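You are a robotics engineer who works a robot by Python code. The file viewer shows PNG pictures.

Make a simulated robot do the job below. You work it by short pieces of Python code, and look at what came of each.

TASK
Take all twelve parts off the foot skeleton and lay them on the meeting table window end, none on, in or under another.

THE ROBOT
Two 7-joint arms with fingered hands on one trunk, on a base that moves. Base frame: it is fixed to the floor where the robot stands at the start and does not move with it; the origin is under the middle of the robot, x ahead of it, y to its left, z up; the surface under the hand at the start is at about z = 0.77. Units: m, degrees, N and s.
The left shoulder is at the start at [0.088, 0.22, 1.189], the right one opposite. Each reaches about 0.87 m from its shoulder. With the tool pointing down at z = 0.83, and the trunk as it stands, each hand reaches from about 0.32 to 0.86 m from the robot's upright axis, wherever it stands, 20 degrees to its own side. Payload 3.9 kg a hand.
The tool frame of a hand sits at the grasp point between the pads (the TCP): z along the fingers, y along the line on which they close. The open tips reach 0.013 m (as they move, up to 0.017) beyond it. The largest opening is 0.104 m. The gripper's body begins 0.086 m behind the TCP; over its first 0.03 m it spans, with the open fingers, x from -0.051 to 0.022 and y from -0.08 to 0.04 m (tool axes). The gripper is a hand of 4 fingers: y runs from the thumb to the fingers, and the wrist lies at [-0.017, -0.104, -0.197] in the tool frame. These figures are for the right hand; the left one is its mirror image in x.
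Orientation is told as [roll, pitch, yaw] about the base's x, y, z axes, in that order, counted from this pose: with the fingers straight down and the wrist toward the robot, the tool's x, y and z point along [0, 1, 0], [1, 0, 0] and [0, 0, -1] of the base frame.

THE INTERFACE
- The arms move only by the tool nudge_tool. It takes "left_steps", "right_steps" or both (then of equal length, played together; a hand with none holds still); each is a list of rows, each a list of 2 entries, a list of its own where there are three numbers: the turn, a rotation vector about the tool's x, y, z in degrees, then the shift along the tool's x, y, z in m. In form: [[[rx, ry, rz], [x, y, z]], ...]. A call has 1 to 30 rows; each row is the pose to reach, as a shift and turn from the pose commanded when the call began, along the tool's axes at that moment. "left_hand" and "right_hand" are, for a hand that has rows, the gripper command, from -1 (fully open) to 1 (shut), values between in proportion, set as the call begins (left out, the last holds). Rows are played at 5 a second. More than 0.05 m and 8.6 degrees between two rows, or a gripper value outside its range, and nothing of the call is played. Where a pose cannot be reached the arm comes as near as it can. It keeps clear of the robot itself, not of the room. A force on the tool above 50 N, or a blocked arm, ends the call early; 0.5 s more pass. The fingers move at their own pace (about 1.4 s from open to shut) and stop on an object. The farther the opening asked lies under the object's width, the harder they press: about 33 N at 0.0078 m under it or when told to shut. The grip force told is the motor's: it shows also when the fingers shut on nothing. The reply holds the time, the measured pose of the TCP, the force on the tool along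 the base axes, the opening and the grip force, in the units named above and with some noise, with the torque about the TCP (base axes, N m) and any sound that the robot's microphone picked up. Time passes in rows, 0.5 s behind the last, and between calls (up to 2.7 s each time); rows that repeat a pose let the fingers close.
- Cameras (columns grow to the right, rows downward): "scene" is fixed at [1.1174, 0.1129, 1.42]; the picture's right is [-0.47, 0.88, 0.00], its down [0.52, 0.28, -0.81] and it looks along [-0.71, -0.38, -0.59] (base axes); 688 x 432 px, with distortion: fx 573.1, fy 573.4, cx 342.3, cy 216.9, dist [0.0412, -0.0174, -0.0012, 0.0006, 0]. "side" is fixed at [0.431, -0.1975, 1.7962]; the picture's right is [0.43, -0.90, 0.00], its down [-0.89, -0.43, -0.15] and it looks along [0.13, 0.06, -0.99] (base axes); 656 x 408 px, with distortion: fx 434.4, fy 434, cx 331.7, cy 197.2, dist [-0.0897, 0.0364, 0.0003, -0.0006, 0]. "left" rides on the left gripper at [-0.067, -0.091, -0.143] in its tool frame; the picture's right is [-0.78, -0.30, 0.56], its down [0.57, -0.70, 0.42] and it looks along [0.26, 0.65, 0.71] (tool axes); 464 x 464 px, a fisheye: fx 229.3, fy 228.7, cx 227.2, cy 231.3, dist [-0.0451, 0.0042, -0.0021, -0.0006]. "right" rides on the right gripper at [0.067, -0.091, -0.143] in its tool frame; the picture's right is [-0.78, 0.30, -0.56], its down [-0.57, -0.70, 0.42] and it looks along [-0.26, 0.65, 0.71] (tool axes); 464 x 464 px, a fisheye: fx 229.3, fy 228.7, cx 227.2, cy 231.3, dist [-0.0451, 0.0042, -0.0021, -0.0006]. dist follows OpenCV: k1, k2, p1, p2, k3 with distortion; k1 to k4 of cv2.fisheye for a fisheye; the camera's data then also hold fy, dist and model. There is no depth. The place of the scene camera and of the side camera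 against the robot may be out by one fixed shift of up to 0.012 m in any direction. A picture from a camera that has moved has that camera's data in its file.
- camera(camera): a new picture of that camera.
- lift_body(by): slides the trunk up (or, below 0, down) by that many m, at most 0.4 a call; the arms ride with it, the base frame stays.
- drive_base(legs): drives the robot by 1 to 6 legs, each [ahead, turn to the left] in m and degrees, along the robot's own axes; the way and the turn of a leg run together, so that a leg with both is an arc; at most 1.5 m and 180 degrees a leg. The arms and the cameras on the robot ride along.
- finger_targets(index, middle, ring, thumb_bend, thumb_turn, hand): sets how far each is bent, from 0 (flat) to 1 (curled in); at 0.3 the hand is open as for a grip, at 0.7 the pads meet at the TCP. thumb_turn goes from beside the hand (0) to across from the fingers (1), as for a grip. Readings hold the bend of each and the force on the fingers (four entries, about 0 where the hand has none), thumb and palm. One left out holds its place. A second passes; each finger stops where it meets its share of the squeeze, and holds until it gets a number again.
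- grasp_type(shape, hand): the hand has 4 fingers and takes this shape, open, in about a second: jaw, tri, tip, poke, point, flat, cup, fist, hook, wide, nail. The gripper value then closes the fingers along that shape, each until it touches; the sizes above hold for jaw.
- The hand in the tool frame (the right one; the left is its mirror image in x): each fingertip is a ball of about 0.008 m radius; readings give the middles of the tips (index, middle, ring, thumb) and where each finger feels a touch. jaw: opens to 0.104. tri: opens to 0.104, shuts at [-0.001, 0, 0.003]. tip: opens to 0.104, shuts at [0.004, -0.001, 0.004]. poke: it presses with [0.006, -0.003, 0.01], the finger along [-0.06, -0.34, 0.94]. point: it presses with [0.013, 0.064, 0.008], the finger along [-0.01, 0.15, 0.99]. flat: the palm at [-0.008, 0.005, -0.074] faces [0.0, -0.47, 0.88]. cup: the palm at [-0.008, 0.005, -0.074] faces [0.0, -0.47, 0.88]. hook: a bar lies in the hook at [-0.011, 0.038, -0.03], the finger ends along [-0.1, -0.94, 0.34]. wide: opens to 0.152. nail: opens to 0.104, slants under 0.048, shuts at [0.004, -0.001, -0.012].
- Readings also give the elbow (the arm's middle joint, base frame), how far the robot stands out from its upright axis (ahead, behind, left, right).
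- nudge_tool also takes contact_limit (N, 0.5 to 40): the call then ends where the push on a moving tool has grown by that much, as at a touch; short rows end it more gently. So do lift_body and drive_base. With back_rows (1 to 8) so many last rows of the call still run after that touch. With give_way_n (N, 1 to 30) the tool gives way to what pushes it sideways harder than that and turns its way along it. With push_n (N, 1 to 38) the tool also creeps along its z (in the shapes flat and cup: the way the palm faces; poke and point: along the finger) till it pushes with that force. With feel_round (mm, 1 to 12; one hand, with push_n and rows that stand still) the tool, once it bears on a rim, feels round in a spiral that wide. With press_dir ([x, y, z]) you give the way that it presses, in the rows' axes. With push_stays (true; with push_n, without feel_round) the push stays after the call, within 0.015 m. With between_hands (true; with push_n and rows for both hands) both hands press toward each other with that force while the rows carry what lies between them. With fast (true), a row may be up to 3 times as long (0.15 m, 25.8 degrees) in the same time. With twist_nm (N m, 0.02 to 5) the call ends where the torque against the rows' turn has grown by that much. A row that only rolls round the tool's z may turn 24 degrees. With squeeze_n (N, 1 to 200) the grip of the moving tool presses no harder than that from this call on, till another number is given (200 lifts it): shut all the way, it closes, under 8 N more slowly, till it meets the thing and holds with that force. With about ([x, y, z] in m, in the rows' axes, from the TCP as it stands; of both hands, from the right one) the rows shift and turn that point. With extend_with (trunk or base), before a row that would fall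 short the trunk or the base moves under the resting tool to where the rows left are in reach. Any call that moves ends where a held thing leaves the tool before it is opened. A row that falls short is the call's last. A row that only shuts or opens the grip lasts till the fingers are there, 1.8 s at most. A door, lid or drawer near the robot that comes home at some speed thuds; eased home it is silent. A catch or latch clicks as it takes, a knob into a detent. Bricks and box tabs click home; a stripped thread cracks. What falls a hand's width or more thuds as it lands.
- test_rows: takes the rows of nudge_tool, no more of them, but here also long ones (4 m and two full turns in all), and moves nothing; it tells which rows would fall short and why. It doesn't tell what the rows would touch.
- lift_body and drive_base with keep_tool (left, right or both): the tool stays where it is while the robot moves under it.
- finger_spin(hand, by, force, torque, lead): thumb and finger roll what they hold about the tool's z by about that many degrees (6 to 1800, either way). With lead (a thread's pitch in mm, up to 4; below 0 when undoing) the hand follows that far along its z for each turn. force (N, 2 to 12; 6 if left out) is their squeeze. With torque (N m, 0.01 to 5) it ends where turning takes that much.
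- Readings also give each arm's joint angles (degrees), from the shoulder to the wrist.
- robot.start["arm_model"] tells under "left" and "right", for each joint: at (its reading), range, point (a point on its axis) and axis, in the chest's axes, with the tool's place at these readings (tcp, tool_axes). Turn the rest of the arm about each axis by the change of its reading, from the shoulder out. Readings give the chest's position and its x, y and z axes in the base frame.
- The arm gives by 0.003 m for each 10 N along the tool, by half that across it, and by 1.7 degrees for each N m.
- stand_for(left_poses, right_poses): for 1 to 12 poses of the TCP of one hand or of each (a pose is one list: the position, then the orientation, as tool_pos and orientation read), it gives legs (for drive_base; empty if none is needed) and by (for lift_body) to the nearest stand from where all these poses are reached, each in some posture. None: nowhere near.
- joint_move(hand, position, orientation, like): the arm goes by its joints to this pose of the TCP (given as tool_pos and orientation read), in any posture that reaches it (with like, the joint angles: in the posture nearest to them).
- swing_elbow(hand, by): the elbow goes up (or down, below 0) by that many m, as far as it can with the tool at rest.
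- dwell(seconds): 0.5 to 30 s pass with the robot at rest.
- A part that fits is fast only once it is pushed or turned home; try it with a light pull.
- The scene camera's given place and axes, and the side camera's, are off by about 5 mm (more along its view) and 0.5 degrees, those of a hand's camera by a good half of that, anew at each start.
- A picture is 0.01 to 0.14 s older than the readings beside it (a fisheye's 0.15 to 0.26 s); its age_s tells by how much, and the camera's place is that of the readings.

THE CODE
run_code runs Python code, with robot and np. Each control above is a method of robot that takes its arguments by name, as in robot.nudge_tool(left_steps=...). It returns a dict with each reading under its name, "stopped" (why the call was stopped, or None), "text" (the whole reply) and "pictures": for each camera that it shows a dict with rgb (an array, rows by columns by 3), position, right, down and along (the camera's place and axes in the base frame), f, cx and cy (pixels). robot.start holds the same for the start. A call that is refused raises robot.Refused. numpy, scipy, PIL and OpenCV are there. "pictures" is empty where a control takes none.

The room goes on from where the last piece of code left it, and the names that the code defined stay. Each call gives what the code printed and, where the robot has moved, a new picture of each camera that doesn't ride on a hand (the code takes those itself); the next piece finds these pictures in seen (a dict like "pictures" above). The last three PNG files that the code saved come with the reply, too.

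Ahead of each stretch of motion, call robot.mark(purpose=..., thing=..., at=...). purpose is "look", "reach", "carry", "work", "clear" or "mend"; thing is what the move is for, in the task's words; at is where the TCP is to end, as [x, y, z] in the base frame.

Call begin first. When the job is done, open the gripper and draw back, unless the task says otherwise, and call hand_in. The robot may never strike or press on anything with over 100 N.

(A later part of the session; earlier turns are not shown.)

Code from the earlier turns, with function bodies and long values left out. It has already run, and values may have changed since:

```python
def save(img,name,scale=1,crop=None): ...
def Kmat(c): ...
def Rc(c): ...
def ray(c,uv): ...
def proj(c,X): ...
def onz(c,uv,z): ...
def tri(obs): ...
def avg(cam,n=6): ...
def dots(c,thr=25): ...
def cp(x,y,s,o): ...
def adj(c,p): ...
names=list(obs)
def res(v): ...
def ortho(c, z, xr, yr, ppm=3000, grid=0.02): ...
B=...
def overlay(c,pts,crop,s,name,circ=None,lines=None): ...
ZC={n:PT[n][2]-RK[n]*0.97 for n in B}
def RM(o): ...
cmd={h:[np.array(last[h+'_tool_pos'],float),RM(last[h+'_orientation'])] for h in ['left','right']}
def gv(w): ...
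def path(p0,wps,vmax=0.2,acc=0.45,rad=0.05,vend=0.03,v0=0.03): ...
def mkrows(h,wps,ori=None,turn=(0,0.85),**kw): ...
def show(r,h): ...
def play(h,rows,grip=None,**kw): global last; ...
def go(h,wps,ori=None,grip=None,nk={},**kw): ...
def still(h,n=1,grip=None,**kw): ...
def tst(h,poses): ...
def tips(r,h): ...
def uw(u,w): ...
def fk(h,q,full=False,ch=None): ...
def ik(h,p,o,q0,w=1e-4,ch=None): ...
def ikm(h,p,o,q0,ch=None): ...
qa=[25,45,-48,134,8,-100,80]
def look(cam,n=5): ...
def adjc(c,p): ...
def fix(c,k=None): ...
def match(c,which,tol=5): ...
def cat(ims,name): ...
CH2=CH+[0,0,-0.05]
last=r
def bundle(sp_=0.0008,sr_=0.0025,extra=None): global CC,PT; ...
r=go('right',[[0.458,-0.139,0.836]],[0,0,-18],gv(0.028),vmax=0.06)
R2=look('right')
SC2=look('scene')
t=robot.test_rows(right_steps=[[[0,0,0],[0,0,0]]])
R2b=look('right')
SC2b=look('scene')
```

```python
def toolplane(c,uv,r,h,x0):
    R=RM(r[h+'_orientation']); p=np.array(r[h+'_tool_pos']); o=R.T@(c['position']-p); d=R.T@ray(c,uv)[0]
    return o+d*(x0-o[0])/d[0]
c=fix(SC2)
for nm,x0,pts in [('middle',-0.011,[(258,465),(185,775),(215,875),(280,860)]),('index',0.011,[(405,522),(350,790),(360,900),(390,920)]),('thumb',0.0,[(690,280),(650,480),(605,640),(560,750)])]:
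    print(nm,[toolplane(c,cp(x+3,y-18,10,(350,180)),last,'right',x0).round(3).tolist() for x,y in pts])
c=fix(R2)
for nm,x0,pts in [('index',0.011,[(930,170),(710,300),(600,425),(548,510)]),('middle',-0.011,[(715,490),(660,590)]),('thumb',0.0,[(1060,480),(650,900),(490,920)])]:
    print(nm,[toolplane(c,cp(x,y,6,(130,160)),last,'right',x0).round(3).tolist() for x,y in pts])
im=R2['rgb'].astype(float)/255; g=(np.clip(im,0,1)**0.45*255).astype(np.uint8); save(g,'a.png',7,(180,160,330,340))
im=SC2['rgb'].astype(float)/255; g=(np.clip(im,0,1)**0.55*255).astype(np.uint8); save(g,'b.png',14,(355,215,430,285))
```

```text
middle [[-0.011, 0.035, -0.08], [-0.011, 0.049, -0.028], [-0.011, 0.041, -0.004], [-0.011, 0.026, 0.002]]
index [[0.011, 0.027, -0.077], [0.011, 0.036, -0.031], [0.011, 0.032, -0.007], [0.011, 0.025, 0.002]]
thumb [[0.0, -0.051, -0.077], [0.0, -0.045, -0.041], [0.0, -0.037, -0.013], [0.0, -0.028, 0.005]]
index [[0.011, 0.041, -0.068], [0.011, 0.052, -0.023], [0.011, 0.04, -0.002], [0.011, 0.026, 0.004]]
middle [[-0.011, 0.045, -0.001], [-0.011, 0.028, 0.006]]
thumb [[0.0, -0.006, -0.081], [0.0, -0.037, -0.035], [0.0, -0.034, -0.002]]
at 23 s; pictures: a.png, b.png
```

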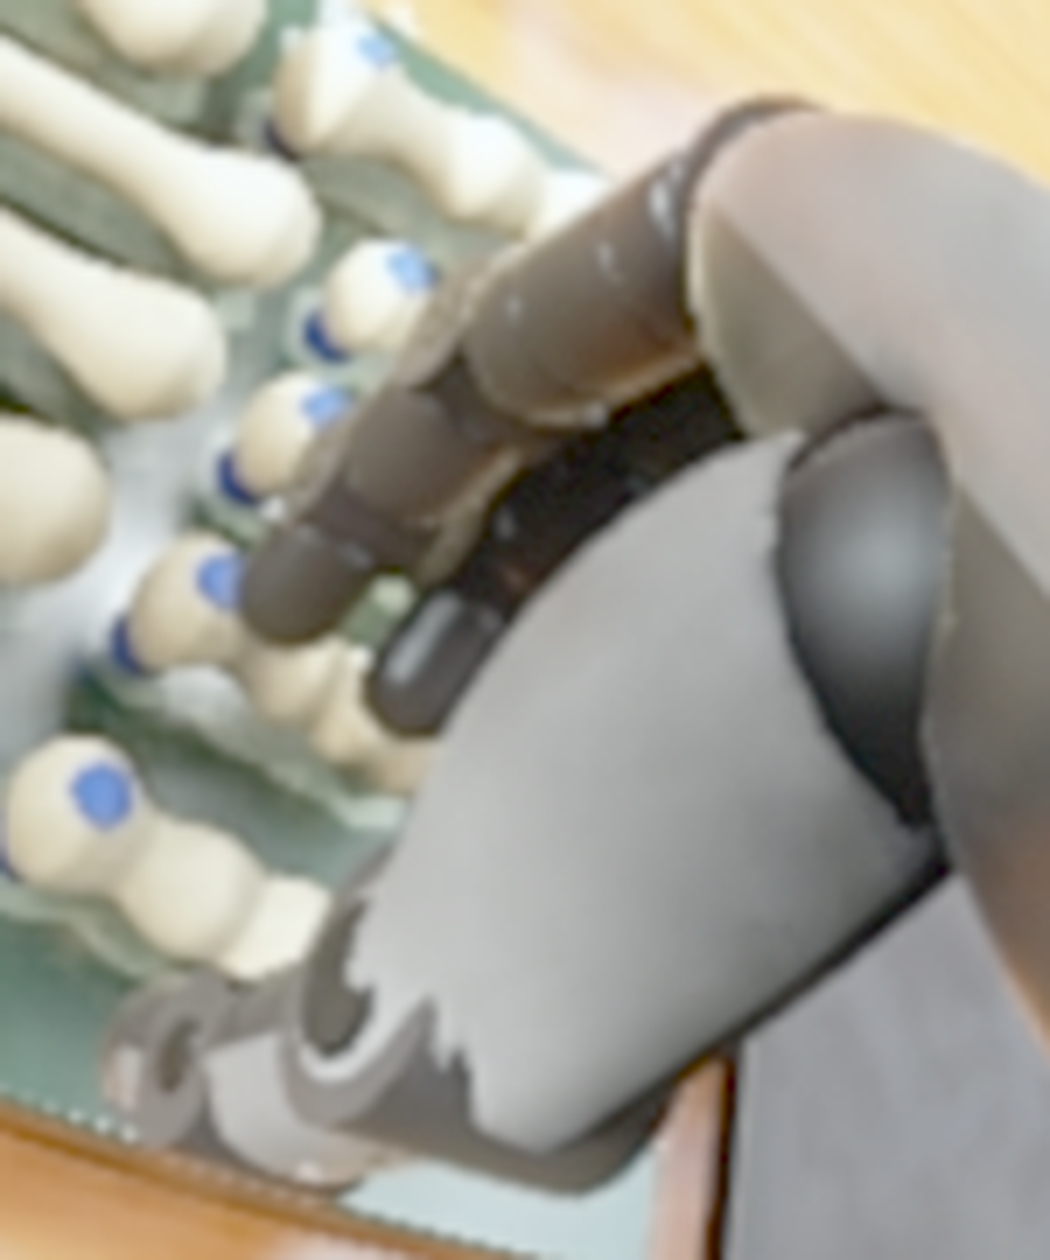

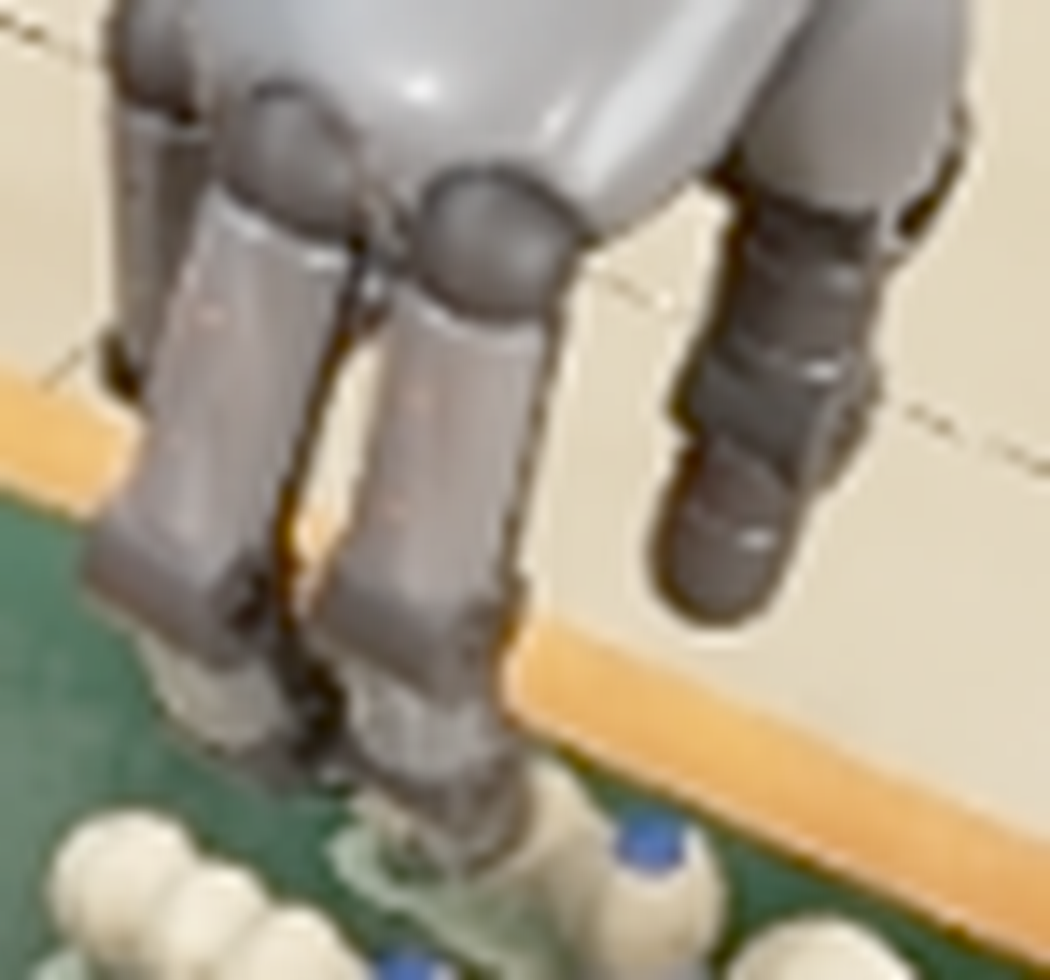

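```python
def tool(X,r,h): return RM(r[h+'_orientation']).T@(X-np.array(r[h+'_tool_pos']))
cs,ch_=fix(SC2),fix(R2)
for nm,a,b in [('iPIP',(450,315),(482,645)),('iDIP',(315,470),(487,815)),('thIP',(175,1055),(838,430)),('thMCP',(335,990),(925,200))]:
    X,e=tri([(ch_,cp(*a,7,(180,160))),(cs,cp(*b,14,(355,215)))]); print(nm,tool(X,last,'right'),e)
for nm,x0,b in [('mPIP',-0.011+0.009,(245,595)),('mDIP',-0.011+0.008,(315,715)),('iPIP',0.012+0.009,(482,645)),('iDIP',0.010+0.008,(487,815)),('thIP',0.011,(838,430)),('thtip',0,(715,565))]:
    print(nm,toolplane(cs,cp(*b,14,(355,215)),last,'right',x0))
for nm,x0,b in [('itip',0.0091,(292,592)),('mtip',-0.011,(415,688)),('mbase',-0.011,(465,620)),('ibase',0.0095,(335,545))]:
    print(nm,toolplane(ch_,cp(*b,7,(180,160)),last,'right',x0))
print(SC2['age_s'],R2['age_s'])
```

```text
iPIP [ 0.0217  0.0403 -0.0337] [0.001268744844077972, 0.0012687448440780365]
iDIP [ 0.0195  0.0356 -0.0058] [0.0017255390439652606, 0.0017255390439652254]
thIP [ 0.0088 -0.0376 -0.0105] [0.00028141508499140956, 0.000281415084991475]
thMCP [ 0.0145 -0.0408 -0.0454] [0.00045145930219063187, 0.00045145930219065426]
mPIP [-0.002   0.0503 -0.0309]
mDIP [-0.003   0.0369 -0.0053]
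iPIP [ 0.021   0.038  -0.0307]
iDIP [ 0.018   0.0317 -0.0009]
thIP [ 0.011  -0.0342 -0.0139]
thtip [ 0.    -0.028  0.009]
itip [0.0091 0.0308 0.0084]
mtip [-0.011   0.0288  0.0075]
mbase [-0.011   0.0369  0.0003]
ibase [ 0.0095  0.0339 -0.0001]
0.043 0.196
at 23 s; pictures: none, as the robot has not moved
```

```python
ZB=0.7878
SH=np.array([-0.0006,-0.0005])
def bone_spheres(n):
    a,b=[np.array(q)+SH for q in B[n]]; L=np.linalg.norm(b-a); e=(b-a)/L; z=ZC[n]-0.0003
    s=np.linspace(0,L,int(L/0.002)); 
    if n=='M1': prof=np.interp(s,[0,0.004,0.018,L-0.022,L-0.004,L],[.0145,.0145,.0092,.0092,.0148,.0148])
    elif n[0]=='M': prof=np.interp(s,[0,0.003,0.014,L-0.016,L-0.003,L],[.011,.0105,.0063,.0063,.0105,.011])
    elif n=='T1': prof=np.interp(s,[0,.014,.02,.033,.045,L],[.0135,.0092,.0092,.012,.0095,.013])
    else: prof=np.interp(s,[0,.011,.02,L-0.008,L],[.0098,.0065,.0083,.0078,.0093])
    return np.c_[a+s[:,None]*e,np.full(len(s),z),prof]
def pin_spheres(n):
    return np.array([[*(np.array(q)+SH),ZB+dz,r] for q in B[n] for dz,r in [(0.002,0.0055),(0.006,0.0035),(0.011,0.0015)]])
def hand_spheres(w,shape='tri'):
    yt=w/2+0.008; out=[]
    def chain(pts,rs,tag):
        for (p,q),(r1,r2) in zip(zip(pts,pts[1:]),zip(rs,rs[1:])):
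            for t in np.linspace(0,1,6): out.append([*(np.array(p)*(1-t)+np.array(q)*t),r1*(1-t)+r2*t,tag])
    for x,sl,L,pip,tag in [(0.009,46,0.015,(0.005,-0.026),0),(-0.011,56,0.017,(0.012,-0.026),1)][:2 if shape=='tri' else 1]:
        a=np.radians(sl+(0.0235-yt)*650); d=(yt+L*np.sin(a),0.004-L*np.cos(a)); k=(0.0235-yt)*0.3
        chain([(x,yt,0.004),(x,*d),(x,d[0]+pip[0]+k,d[1]+pip[1])],[.008,.009,.01],tag)
    a=np.radians(26+(0.029-yt)*800); d=(-yt-0.0175*np.sin(a),0.0035-0.0175*np.cos(a))
    chain([(0,-yt,0.0035),(0,*d),(0,-0.038,-0.045)],[.008,.0105,.012],2)
    return np.array(out)
def bframe(n):
    a,b=[np.array(q)+SH for q in B[n]]; e=(b-a)/np.linalg.norm(b-a); nrm=np.array([-e[1],e[0]])
    return (a+b)/2,e,nrm,np.degrees(np.arctan2(nrm[1],nrm[0]))
def gpose(n,pitch,ds=0,dl=0,dz=0):
    c,e,nr,yaw=bframe(n); o=[0,pitch,yaw]; R=RM(o)
    return np.r_[c+ds*e+dl*nr,ZC[n]-0.0003+dz]-R[:,2]*0.0038,o
def clear(n,present,pitch,w,ds=0,dl=0,dz=0):
    p,o=gpose(n,pitch,ds,dl,dz); H=hand_spheres(w); X=H[:,:3]@RM(o).T+p; res={}
    def dist(S):
        D=np.linalg.norm(X[:,None]-S[None,:,:3],axis=2)-H[:,3:4]-S[None,:,3]; return D.min(1)
    f=H[:,4]<2
    d=dist(bone_spheres(n)); res['selfF']=d[f].min(); res['selfT']=d[~f].min()
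    ot=[bone_spheres(m) for m in present if m!=n]
    if ot: res['nb']=dist(np.vstack(ot)).min()
    pn=[pin_spheres(m) for m in B if m not in present]
    if pn: res['pin']=dist(np.vstack(pn)).min()
    res['board']=(X[:,2]-H[:,3]).min()-ZB
    return {k:round(v*1000,1) for k,v in res.items()}
for pitch in [0,-10,-15,-20]:
    for w in [0.024,0.028]:
        print('T5',pitch,w,[ (dl,clear('T5',list(B),pitch,w,0,dl/1000,0.001)) for dl in [-1,-2.5]])
order=['T1','T2','T3','T4','M1','M2','M3','M4','M5']
for i,n in enumerate(order):
    best=[]
    for pitch in [-10,0,5,10,15,20]:
        bb=None
        for w in np.arange(0.016,0.042,0.002):
            for dl in np.arange(-0.002,0.0061,0.001):
                c=clear(n,order[i:],pitch,w,0,dl,0.001); m=min(c.values())
                if bb is None or m>bb[0]: bb=(m,pitch,round(w,3),round(dl,3))
        best.append(bb)
    print(n,[tuple(float(x) for x in b) for b in best])
```

```text
T5 0 0.024 [(-1, {'selfF': np.float64(2.6), 'selfT': np.float64(4.9), 'nb': np.float64(-5.9), 'board': np.float64(8.2)}), (-2.5, {'selfF': np.float64(1.1), 'selfT': np.float64(6.4), 'nb': np.float64(-5.1), 'board': np.float64(8.2)})]
T5 0 0.028 [(-1, {'selfF': np.float64(4.5), 'selfT': np.float64(6.9), 'nb': np.float64(-6.4), 'board': np.float64(8.2)}), (-2.5, {'selfF': np.float64(3.1), 'selfT': np.float64(8.4), 'nb': np.float64(-5.8), 'board': np.float64(8.2)})]
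T5 -10 0.024 [(-1, {'selfF': np.float64(2.8), 'selfT': np.float64(4.8), 'nb': np.float64(-0.6), 'board': np.float64(5.2)}), (-2.5, {'selfF': np.float64(1.3), 'selfT': np.float64(6.3), 'nb': np.float64(0.5), 'board': np.float64(5.2)})]
T5 -10 0.028 [(-1, {'selfF': np.float64(4.7), 'selfT': np.float64(6.8), 'nb': np.float64(-1.5), 'board': np.float64(4.8)}), (-2.5, {'selfF': np.float64(3.3), 'selfT': np.float64(8.2), 'nb': np.float64(-0.5), 'board': np.float64(4.8)})]
T5 -15 0.024 [(-1, {'selfF': np.float64(2.9), 'selfT': np.float64(4.7), 'nb': np.float64(1.4), 'board': np.float64(3.5)}), (-2.5, {'selfF': np.float64(1.5), 'selfT': np.float64(6.1), 'nb': np.float64(2.6), 'board': np.float64(3.5)})]
T5 -15 0.028 [(-1, {'selfF': np.float64(4.8), 'selfT': np.float64(6.7), 'nb': np.float64(0.3), 'board': np.float64(2.9)}), (-2.5, {'selfF': np.float64(3.4), 'selfT': np.float64(8.1), 'nb': np.float64(1.5), 'board': np.float64(2.9)})]
T5 -20 0.024 [(-1, {'selfF': np.float64(3.0), 'selfT': np.float64(4.6), 'nb': np.float64(3.1), 'board': np.float64(1.8)}), (-2.5, {'selfF': np.float64(1.6), 'selfT': np.float64(6.0), 'nb': np.float64(4.4), 'board': np.float64(1.8)})]
T5 -20 0.028 [(-1, {'selfF': np.float64(4.9), 'selfT': np.float64(6.6), 'nb': np.float64(2.0), 'board': np.float64(1.1)}), (-2.5, {'selfF': np.float64(3.6), 'selfT': np.float64(8.0), 'nb': np.float64(3.2), 'board': np.float64(1.1)})]
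T1 [(-0.6, -10.0, 0.034, 0.006), (2.5, 0.0, 0.036, 0.004), (3.6, 5.0, 0.034, 0.002), (4.7, 10.0, 0.036, 0.002), (3.9, 15.0, 0.032, 0.0), (2.6, 20.0, 0.028, 0.0)]
T2 [(-2.0, -10.0, 0.026, 0.006), (1.5, 0.0, 0.032, 0.006), (2.5, 5.0, 0.028, 0.003), (2.7, 10.0, 0.022, 0.0), (1.6, 15.0, 0.02, 0.0), (-0.3, 20.0, 0.018, -0.001)]
T3 [(-2.3, -10.0, 0.022, 0.005), (0.8, 0.0, 0.026, 0.004), (2.0, 5.0, 0.026, 0.003), (2.9, 10.0, 0.022, 0.0), (1.7, 15.0, 0.02, 0.0), (0.9, 20.0, 0.022, -0.002)]
T4 [(5.0, -10.0, 0.028, -0.001), (5.1, 0.0, 0.028, -0.001), (3.8, 5.0, 0.028, -0.002), (2.0, 10.0, 0.02, 0.0), (0.6, 15.0, 0.018, 0.0), (-0.2, 20.0, 0.016, 0.0)]
M1 [(-1.2, -10.0, 0.03, 0.006), (1.9, 0.0, 0.036, 0.006), (3.0, 5.0, 0.03, 0.003), (4.2, 10.0, 0.036, 0.005), (4.8, 15.0, 0.032, 0.002), (3.6, 20.0, 0.028, 0.001)]
M2 [(-2.7, -10.0, 0.02, 0.006), (0.4, 0.0, 0.026, 0.006), (1.7, 5.0, 0.028, 0.006), (2.2, 10.0, 0.024, 0.003), (2.1, 15.0, 0.018, 0.0), (1.2, 20.0, 0.016, 0.0)]
M3 [(-3.2, -10.0, 0.02, 0.006), (-0.1, 0.0, 0.026, 0.006), (1.3, 5.0, 0.028, 0.006), (2.3, 10.0, 0.03, 0.006), (3.3, 15.0, 0.026, 0.004), (3.0, 20.0, 0.02, 0.0)]
M4 [(-3.2, -10.0, 0.02, 0.006), (-0.0, 0.0, 0.026, 0.006), (1.3, 5.0, 0.028, 0.006), (2.4, 10.0, 0.03, 0.006), (3.3, 15.0, 0.028, 0.005), (3.1, 20.0, 0.02, 0.0)]
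M5 [(6.1, -10.0, 0.026, 0.0), (9.2, 0.0, 0.032, 0.0), (7.3, 5.0, 0.028, 0.0), (5.6, 10.0, 0.024, 0.0), (4.3, 15.0, 0.022, 0.0), (3.1, 20.0, 0.02, 0.0)]
at 23 s; pictures: none, as the robot has not moved
```

```python
p,o=gpose('T5',-16,0,-0.0022,0.0015); print(p,o)
r=go('right',[p+[0,0,0.018],p],o,turn=(0,0.55),vmax=0.024,vend=0.012,v0=0.02,nk=dict(contact_limit=3.5))
print(r['right_fingertips'],r.get('right_touch')); print(tips(r,'right'))
R3=look('right'); SC3=look('scene')
overlay(fix(R3),[],(130,160,330,360),6,'a.png',[(q,0.008) for q in tips(last,'right')])
overlay(fix(SC3),[],(350,200,450,320),10,'b.png',[(q,0.008) for q in tips(last,'right')])
o3=match(R3,names[:11])
```

```text
[ 0.4555 -0.1387  0.8083] [0, -16, np.float64(-18.487178324875245)]
t 24.2 stop: None | pos [0.4568, -0.1391, 0.8092] ori [0.2, -15.9, -18.5] F [-0.4, -0.7, 2.2] T [0.01, 0.03, 0.01] w 0.0283 gf 0.1 ff [0.0, 0.0, 0.0, 0.0, 2.3, 0.0]
    right_touch [None, None, None, [0.0026, -0.0262, 0.0125]]
    right joints allow a turn about the tool's z of [60.0, -330.0]
[[0.0091, 0.0223, 0.004], [-0.0108, 0.0217, 0.003], [-0.0297, -0.0071, -0.0543], [0.0002, -0.0218, 0.0028]] [None, None, None, [0.0026, -0.0262, 0.0125]]
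[[ 0.4811 -0.1376  0.8115]
 [ 0.474  -0.1562  0.8122]
 [ 0.4268 -0.1606  0.8594]
 [ 0.4377 -0.1325  0.8005]]
T5 [ 0.39 -0.5 ]; T4 [-1.92 -1.4 ]; T3 [0.64 0.3 ]; T2 [0.02 0.3 ]; T1 [-0.46  0.63]; M5 [ 1.05 -0.57]; M4 [ 0.88 -0.62]; M3 [ 0.59 -0.5 ]; M2 [ 0.99 -0.1 ]; M1 [0.19 0.49]; MID [ 1.53 -0.36];
at 24 s; pictures: scene, side, a.png, b.png
```

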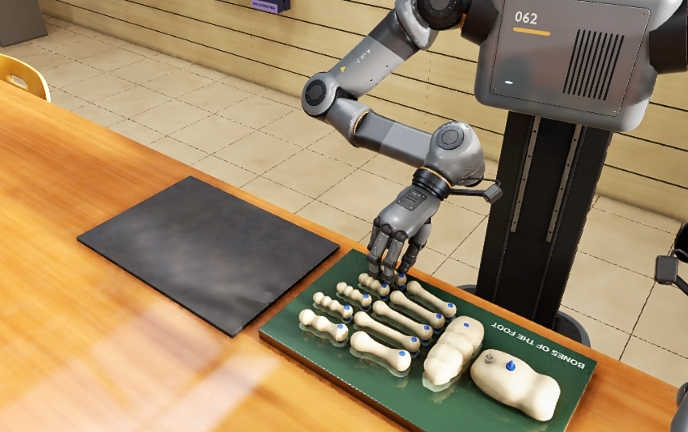

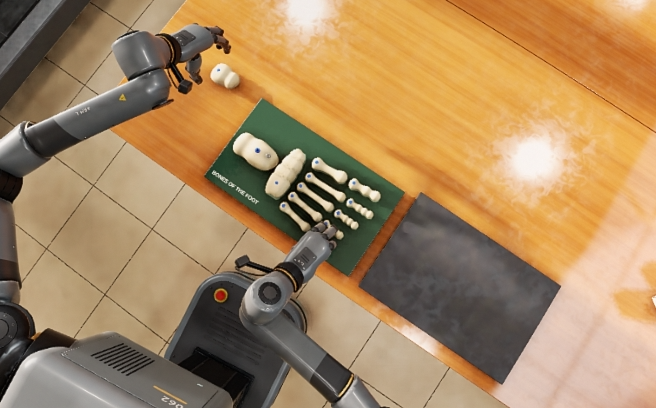

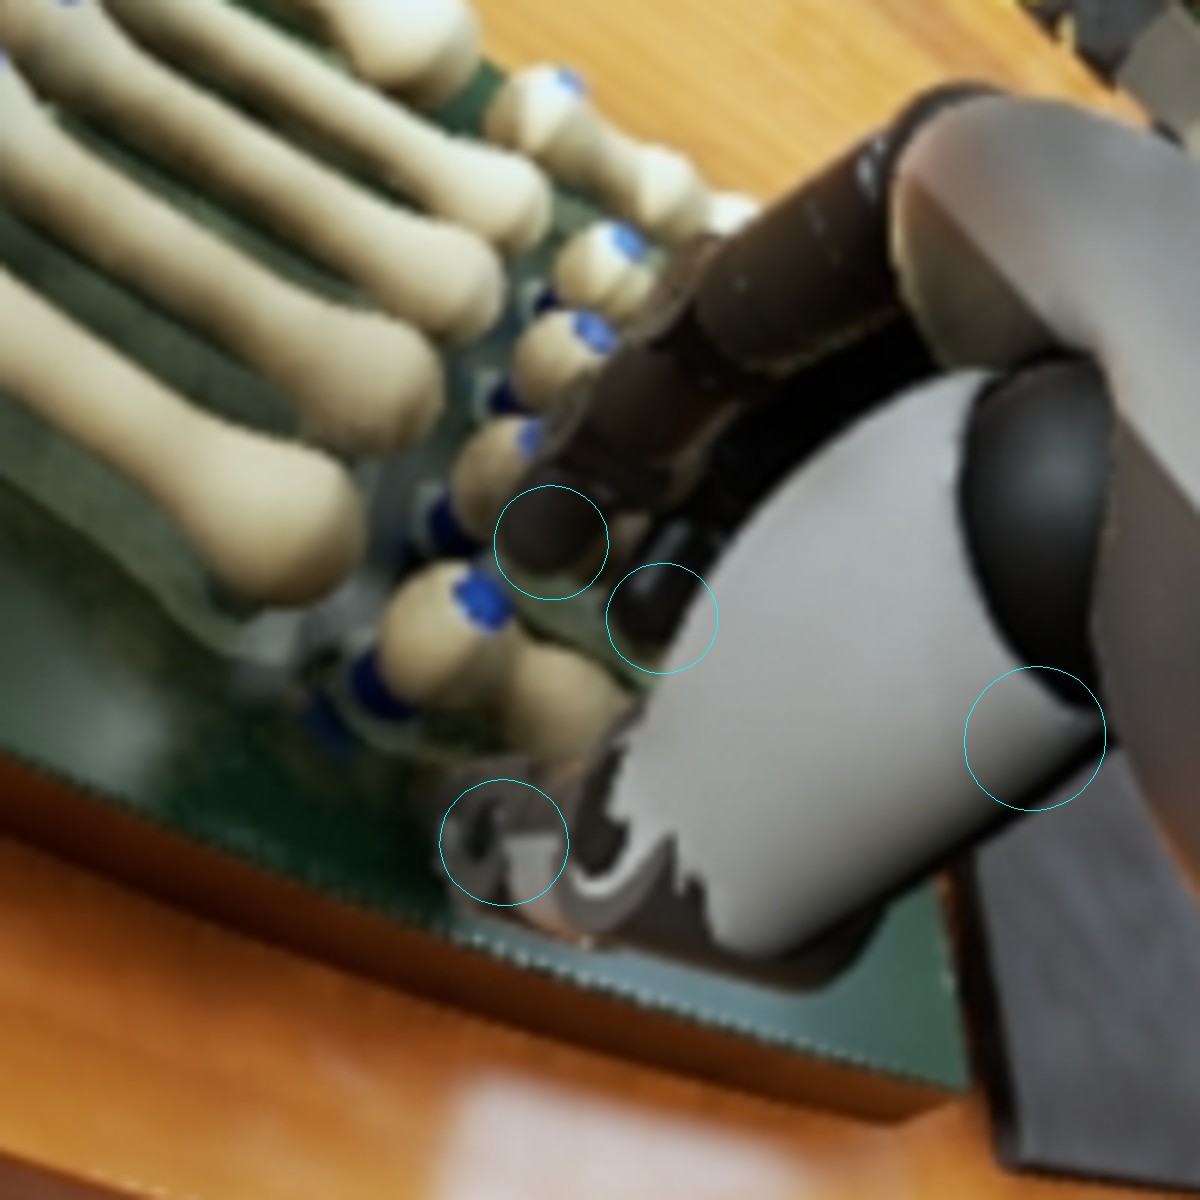

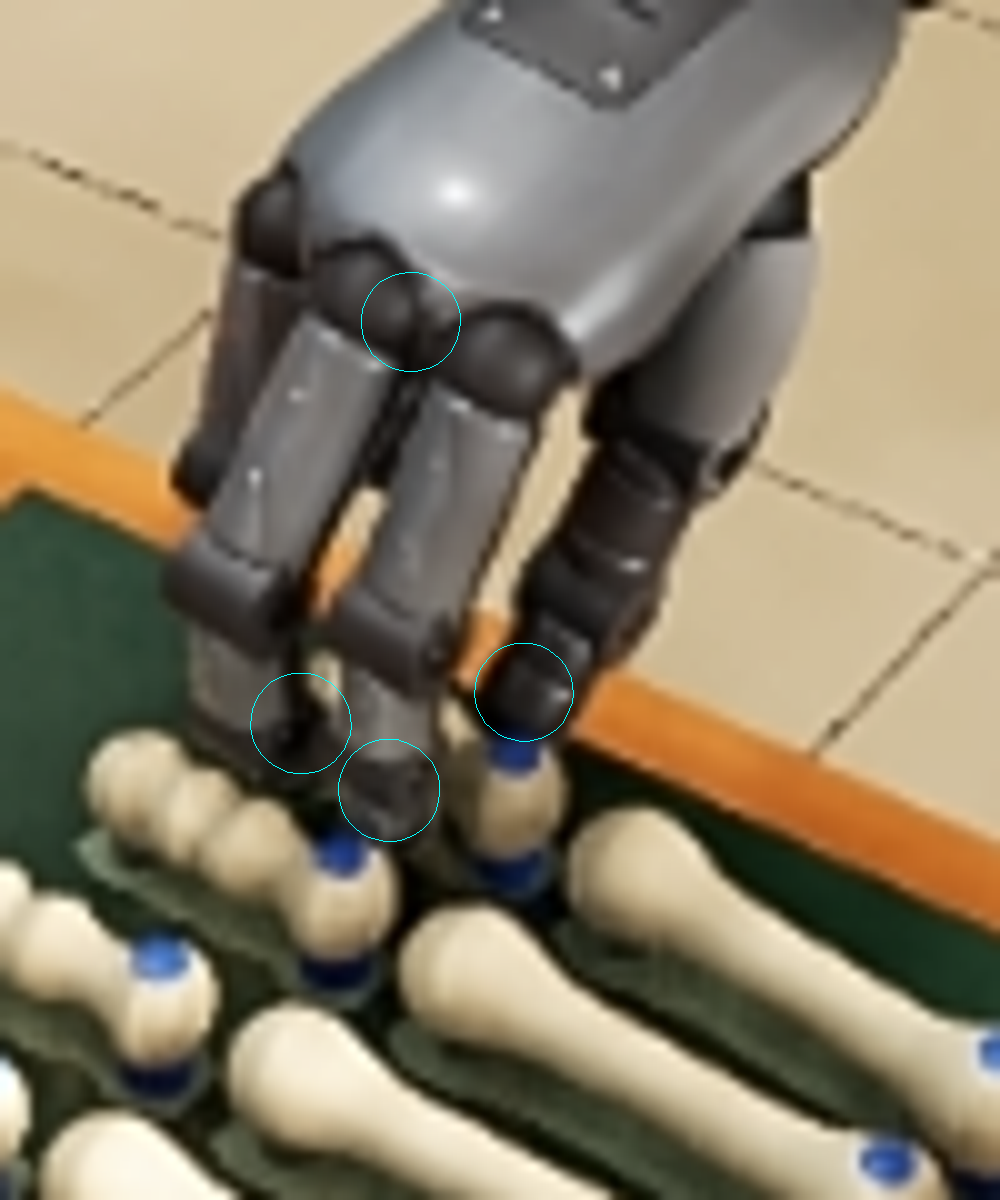

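```python
r=still('right',1,1.0,squeeze_n=12)
print(r['right_fingertips']); tp=tips(r,'right'); print(tp)
def touches(r,h):
    return [None if t is None else (np.array(r[h+'_tool_pos'])+RM(r[h+'_orientation'])@np.array(t)) for t in r.get(h+'_touch',[None]*4)]
def rel(n,X):
    c,e,nr,yaw=bframe(n); return None if X is None else np.round([(X[:2]-c)@e*1000,(X[:2]-c)@nr*1000,(X[2]-ZC[n])*1000],1).tolist()
print('touch',[rel('T5',x) for x in touches(r,'right')],'tips',[rel('T5',x) for x in tp])
R4=look('right')
overlay(fix(R4),[],(130,160,330,360),5,'a.png',[(q,0.008) for q in tips(last,'right')])
def pull(h,n,H=0.022,lim=14):
    p0,Ra=cmd[h]
    robot.mark(purpose='work',thing=n+': pull it off its pins',at=(p0+[0,0,H]).tolist())
    return play(h,[[[0,0,0],(Ra.T@[0,0,z]).tolist()] for z in np.r_[0.003,np.arange(0.007,H+0.002,0.005)]],contact_limit=lim)
if r['right_width']>0.008 and r['right_finger forces'][4]>4:
    r=pull('right','little toe bones'); print(r['right_fingertips'])
    overlay(fix(look('right')),[],(130,160,330,360),5,'b.png')
    overlay(fix(look('scene')),[],(350,190,450,310),8,'c.png')
```

```text
t 25.6 stop: None | pos [0.4562, -0.139, 0.8081] ori [0.1, -15.8, -18.5] F [-0.4, -0.5, 0.5] T [-0.02, -0.02, -0.01] w 0.008 gf 12.2 ff [4.7, 4.9, 0.0, 0.1, 9.8, 0.0]
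    left_mean force [-0.03, 0.09, 0.06]
    right_mean force [-0.24, 0.01, 1.82]
    right_touch [[0.01, 0.007, 0.0023], [-0.0122, 0.0063, 0.0036], None, [-0.0001, -0.0056, 0.0019]]
    right joints allow a turn about the tool's z of [60.0, -330.0]
[[0.0081, 0.012, 0.0032], [-0.0107, 0.0111, 0.0035], [-0.0306, -0.0068, -0.0561], [0.0003, -0.0121, 0.003]]
[[ 0.4705 -0.1353  0.8083]
 [ 0.4638 -0.1528  0.8077]
 [ 0.4258 -0.1612  0.8602]
 [ 0.446  -0.1353  0.8019]]
touch [[-10.0, 4.8, 4.4], [12.2, 4.5, 2.9], None, [0.1, -7.4, 1.3]] tips [[-8.1, 9.9, 4.8], [10.7, 9.1, 4.3], [30.7, -24.3, 56.7], [-0.3, -13.3, -1.5]]
at 26 s; pictures: scene, side, a.png
```

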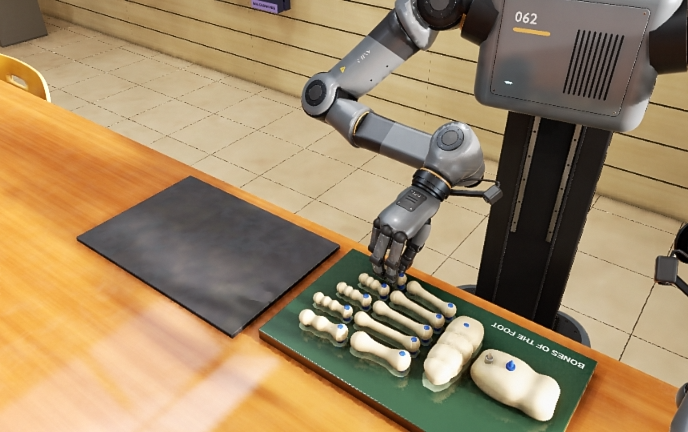

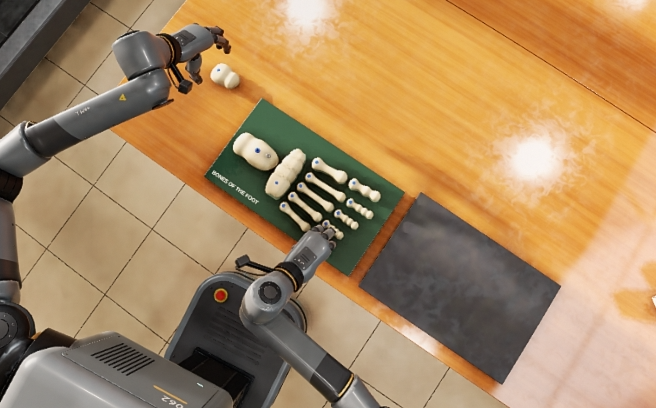

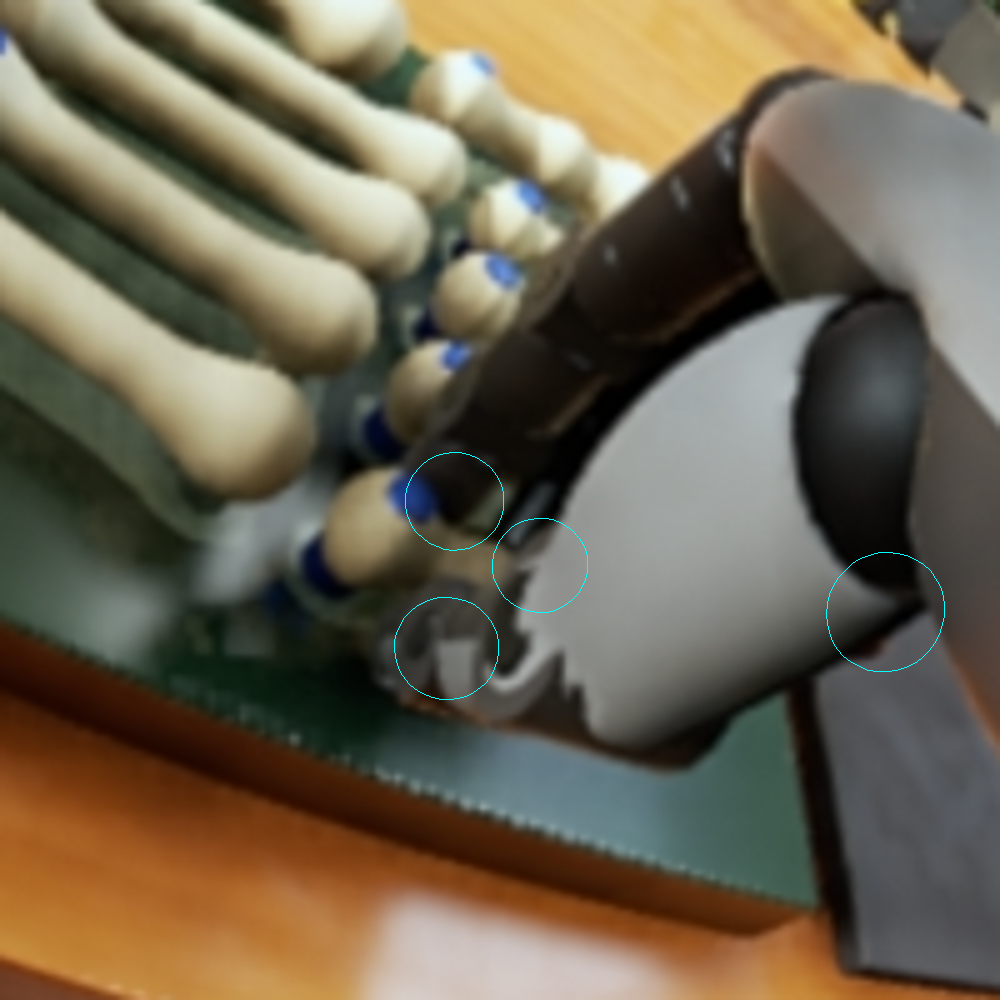

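```python
r=pull('right','little toe bones'); print(r['right_fingertips'])
overlay(fix(look('right')),[],(130,160,330,360),5,'b.png')
overlay(fix(look('scene')),[],(350,190,450,310),8,'c.png')
```

```text
t 26.9 stop: None | pos [0.4563, -0.1397, 0.8298] ori [0.1, -15.8, -18.5] F [0.3, -0.9, 0.5] T [-0.02, -0.02, 0.02] w 0.0077 gf 11.8 ff [5.8, 5.4, 0.0, 0.0, 11.2, 0.0]
    right_touch [[0.009, 0.007, 0.0014], [-0.012, 0.0061, 0.0038], None, [0.0, -0.0057, 0.0012]]
    right joints allow a turn about the tool's z of [60.0, -330.0]
[[0.0081, 0.012, 0.0032], [-0.0107, 0.0111, 0.0035], [-0.0308, -0.0045, -0.0642], [0.0003, -0.0121, 0.003]]
at 27 s; pictures: scene, side, b.png, c.png
```

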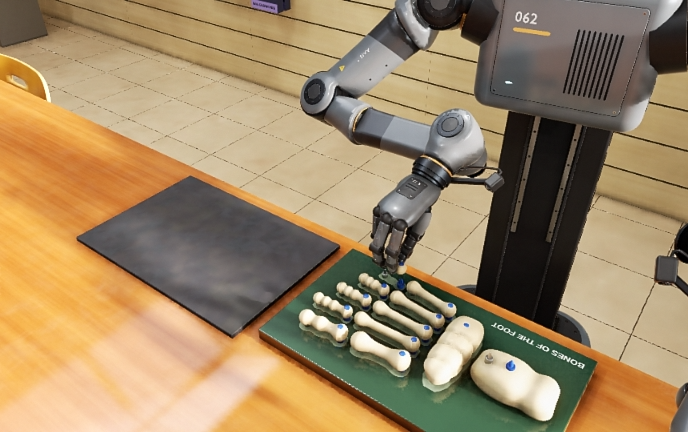

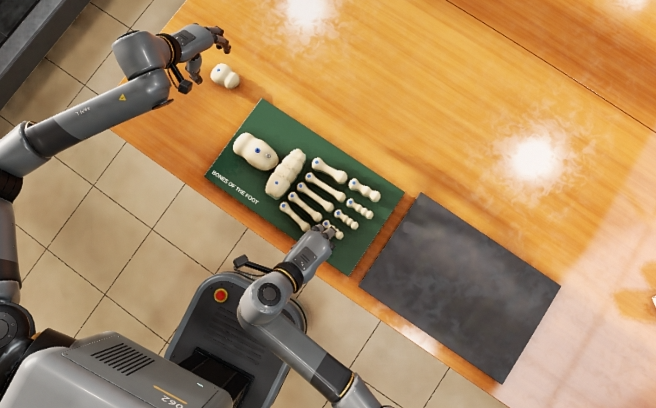

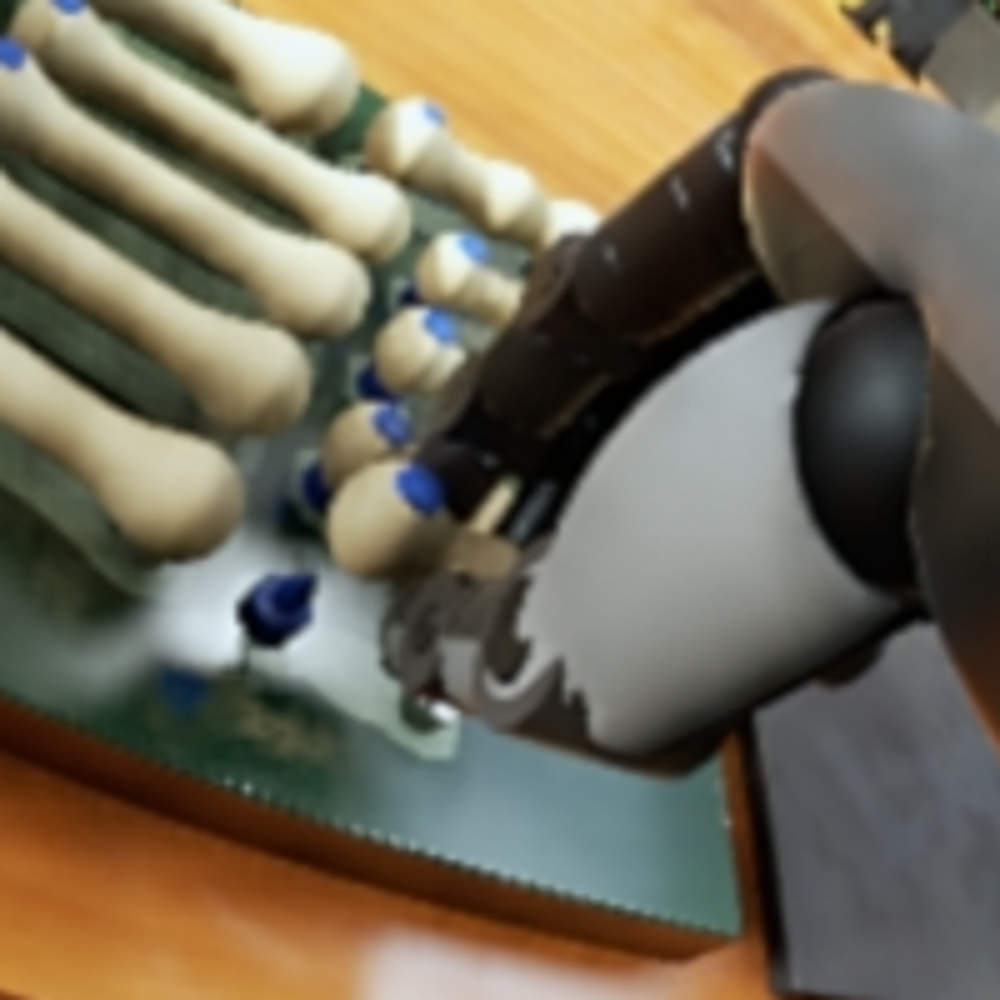

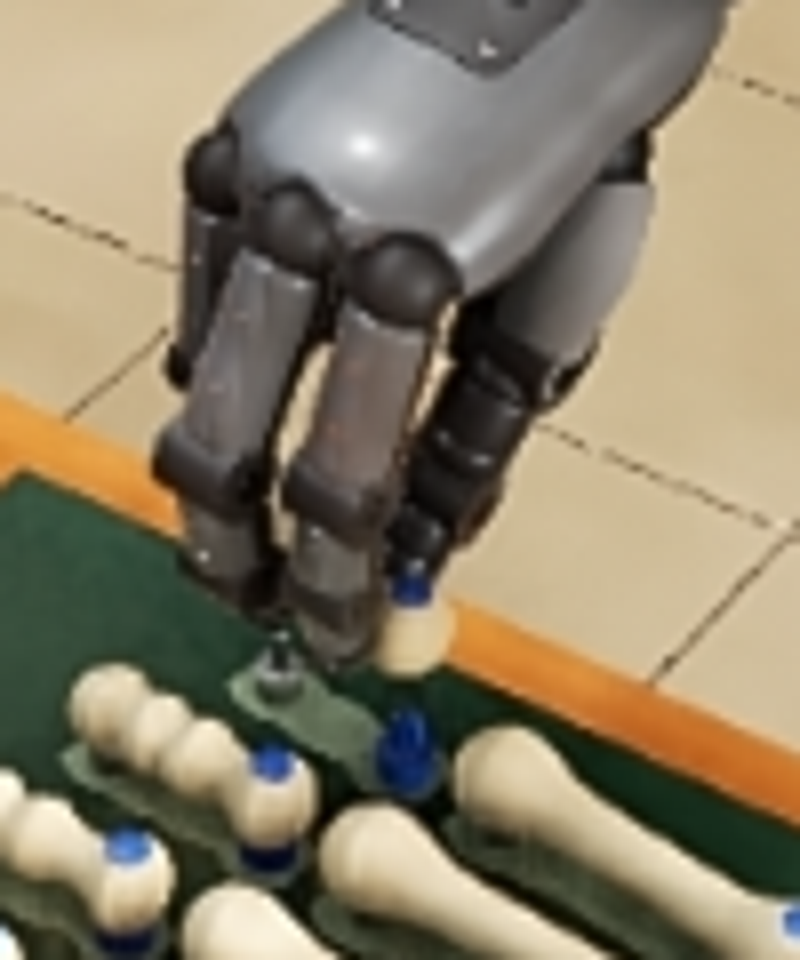

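```python
SH=np.array([-0.0019,0.0003]); ZB=0.790
for n in ZC: ZC[n]+=0.0025
SL={'T5':(0.812,-0.36),'T4':(0.815,-0.28),'T3':(0.815,-0.195),'T2':(0.815,-0.105),'T1':(0.81,-0.005),
    'M1':(0.747,-0.42),'M2':(0.745,-0.29),'M3':(0.74,-0.155),'M4':(0.735,-0.025),'M5':(0.73,0.10)}
for n,(u,w) in SL.items():
    p=uw(u,w); q,e=ikm('right',np.r_[p,0.782],[0,-5,-8.6],qa,CH2)
    print(n,p,q.round(),round(e,3),tst('right',[([0.48,-0.14,0.86],[0,-14,-18]),(np.r_[p,0.85],[0,-5,-8.6]),(np.r_[p,0.776],[0,-5,-8.6])]).split('\n')[0][:150])
```

```text
T5 [ 0.7493 -0.477 ] [ 46.  47. -35.  48.  52. -41.  14.] 0.0 every row is in reach
T4 [ 0.7642 -0.3983] [ 46.  44. -41.  55.  43. -44.  29.] 0.0 every row is in reach
T3 [ 0.7768 -0.3143] [ 49.  39. -46.  58.  35. -47.  41.] 0.0 every row is in reach
T2 [ 0.7902 -0.2253] [ 54.  30. -50.  54.  30. -50.  49.] 0.0 every row is in reach
T1 [ 0.8002 -0.1256] [ 61.  18. -57.  43.  27. -50.  56.] 0.0 every row is in reach
M1 [ 0.6761 -0.5266] [ 29.  58. -27.  68.  54. -43.  16.] 0.0 every row is in reach
M2 [ 0.6934 -0.3978] [ 31.  56. -37.  81.  38. -47.  41.] 0.0 every row is in reach
M3 [ 0.7086 -0.2635] [ 38.  45. -45.  83.  25. -57.  54.] 0.0 every row is in reach
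M4 [ 0.723  -0.1342] [ 46.  31. -52.  76.  18. -63.  63.] 0.0 every row is in reach
M5 [ 0.7367 -0.0099] [ 57.  13. -59.  57.  17. -63.  70.] 0.0 every row is in reach
at 27 s; pictures: scene, side
```

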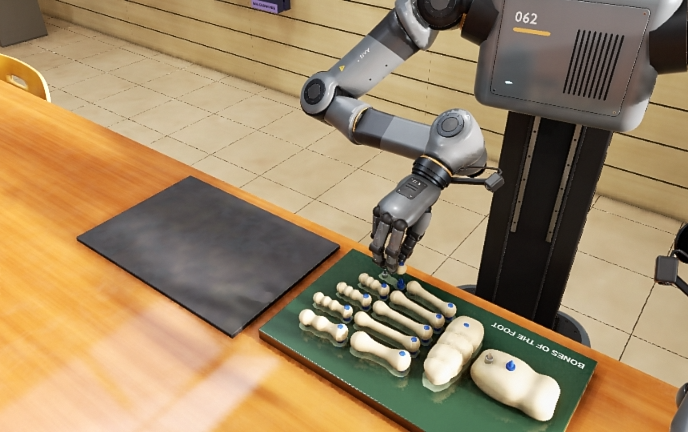

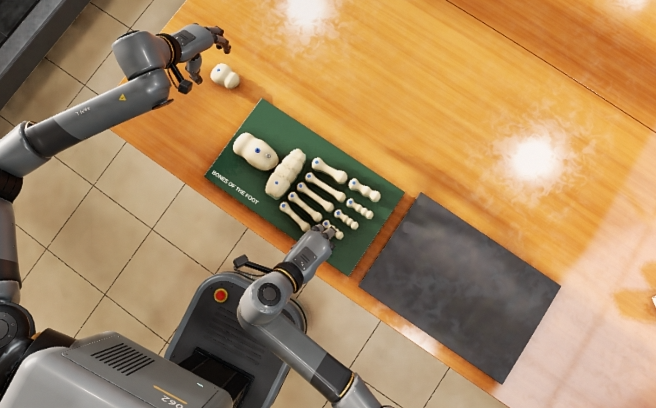

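```python
NAME={'T5':'little toe bones','T4':'fourth toe bones','T3':'third toe bones','T2':'second toe bones','T1':'big toe bones','M1':'first metatarsal','M2':'second metatarsal','M3':'third metatarsal','M4':'fourth metatarsal','M5':'fifth metatarsal'}
def carry(n,pitch=-3,zt=0.785,yaw=-8.6,lift=0.862):
    p=uw(*SL[n]); p0=cmd['right'][0]
    robot.mark(purpose='carry',thing=NAME[n]+' to the meeting table',at=[p[0],p[1],zt])
    go('right',[[p0[0],p0[1],lift],[p[0],p[1],lift-0.012],[p[0],p[1],zt+0.011]],[0,pitch,yaw],turn=(0.08,0.8),vmax=0.22)
    if last['stopped']: return last
    Ra=cmd['right'][1]
    return play('right',[[[0,0,0],(Ra.T@[0,0,-z]).tolist()] for z in np.arange(0.003,0.02,0.002)],contact_limit=2.2)
r=carry('T5'); print(r['right_fingertips'],touches(r,'right'))
overlay(fix(look('right')),[],(130,160,330,360),5,'b.png')
c=fix(look('scene')); uv=proj(c,cmd['right'][0])[0]; print(uv)
overlay(c,[],(int(uv[0])-50,int(uv[1])-70,int(uv[0])+50,int(uv[1])+40),8,'c.png')
```

```text
t 30.2 stop: None | pos [0.7494, -0.4762, 0.7952] ori [0.0, -2.9, -8.5] F [0.6, -0.5, 0.1] T [-0.02, -0.01, 0.04] w 0.0077 gf 11.7 ff [6.0, 5.3, 0.0, 0.0, 10.9, 0.0]
    right_touch [[0.0087, 0.0073, 0.002], [-0.0121, 0.0063, 0.0033], None, [-0.0001, -0.0052, 0.0027]]
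    right joints allow a turn about the tool's z of [60.0, -10.0]
t 32.1 stop: stopped in row 7 (right hand): the force on the tool changed by as much as was asked; the commanded pose now lies on the row's line, as far along as the tool got | pos [0.75, -0.4772, 0.7843] ori [0.0, -2.9, -8.5] F [0.4, 0.1, 1.0] T [0.0, 0.01, -0.03] w 0.0069 gf 12.1 ff [6.1, 5.1, 0.1, 0.0, 11.4, 0.1]
    right_touch [[0.0089, 0.0069, 0.0015], [-0.0125, 0.0064, 0.0034], None, [0.0, -0.0079, 0.0027]]
    right joints allow a turn about the tool's z of [60.0, -10.0]
    stopped in row 7 (right hand) the force on the tool changed by as much as was asked; the commanded pose now lies on the row's line, as far along as the tool got
[[0.0076, 0.0111, 0.0043], [-0.0107, 0.0111, 0.0035], [-0.03, -0.0042, -0.0646], [0.0003, -0.0121, 0.003]] [array([ 0.7582, -0.4694,  0.7832]), array([ 0.7546, -0.4905,  0.7812]), None, array([ 0.7423, -0.4761,  0.7812])]
[104.5165 328.5074]
at 32 s; pictures: scene, side, b.png, c.png
```

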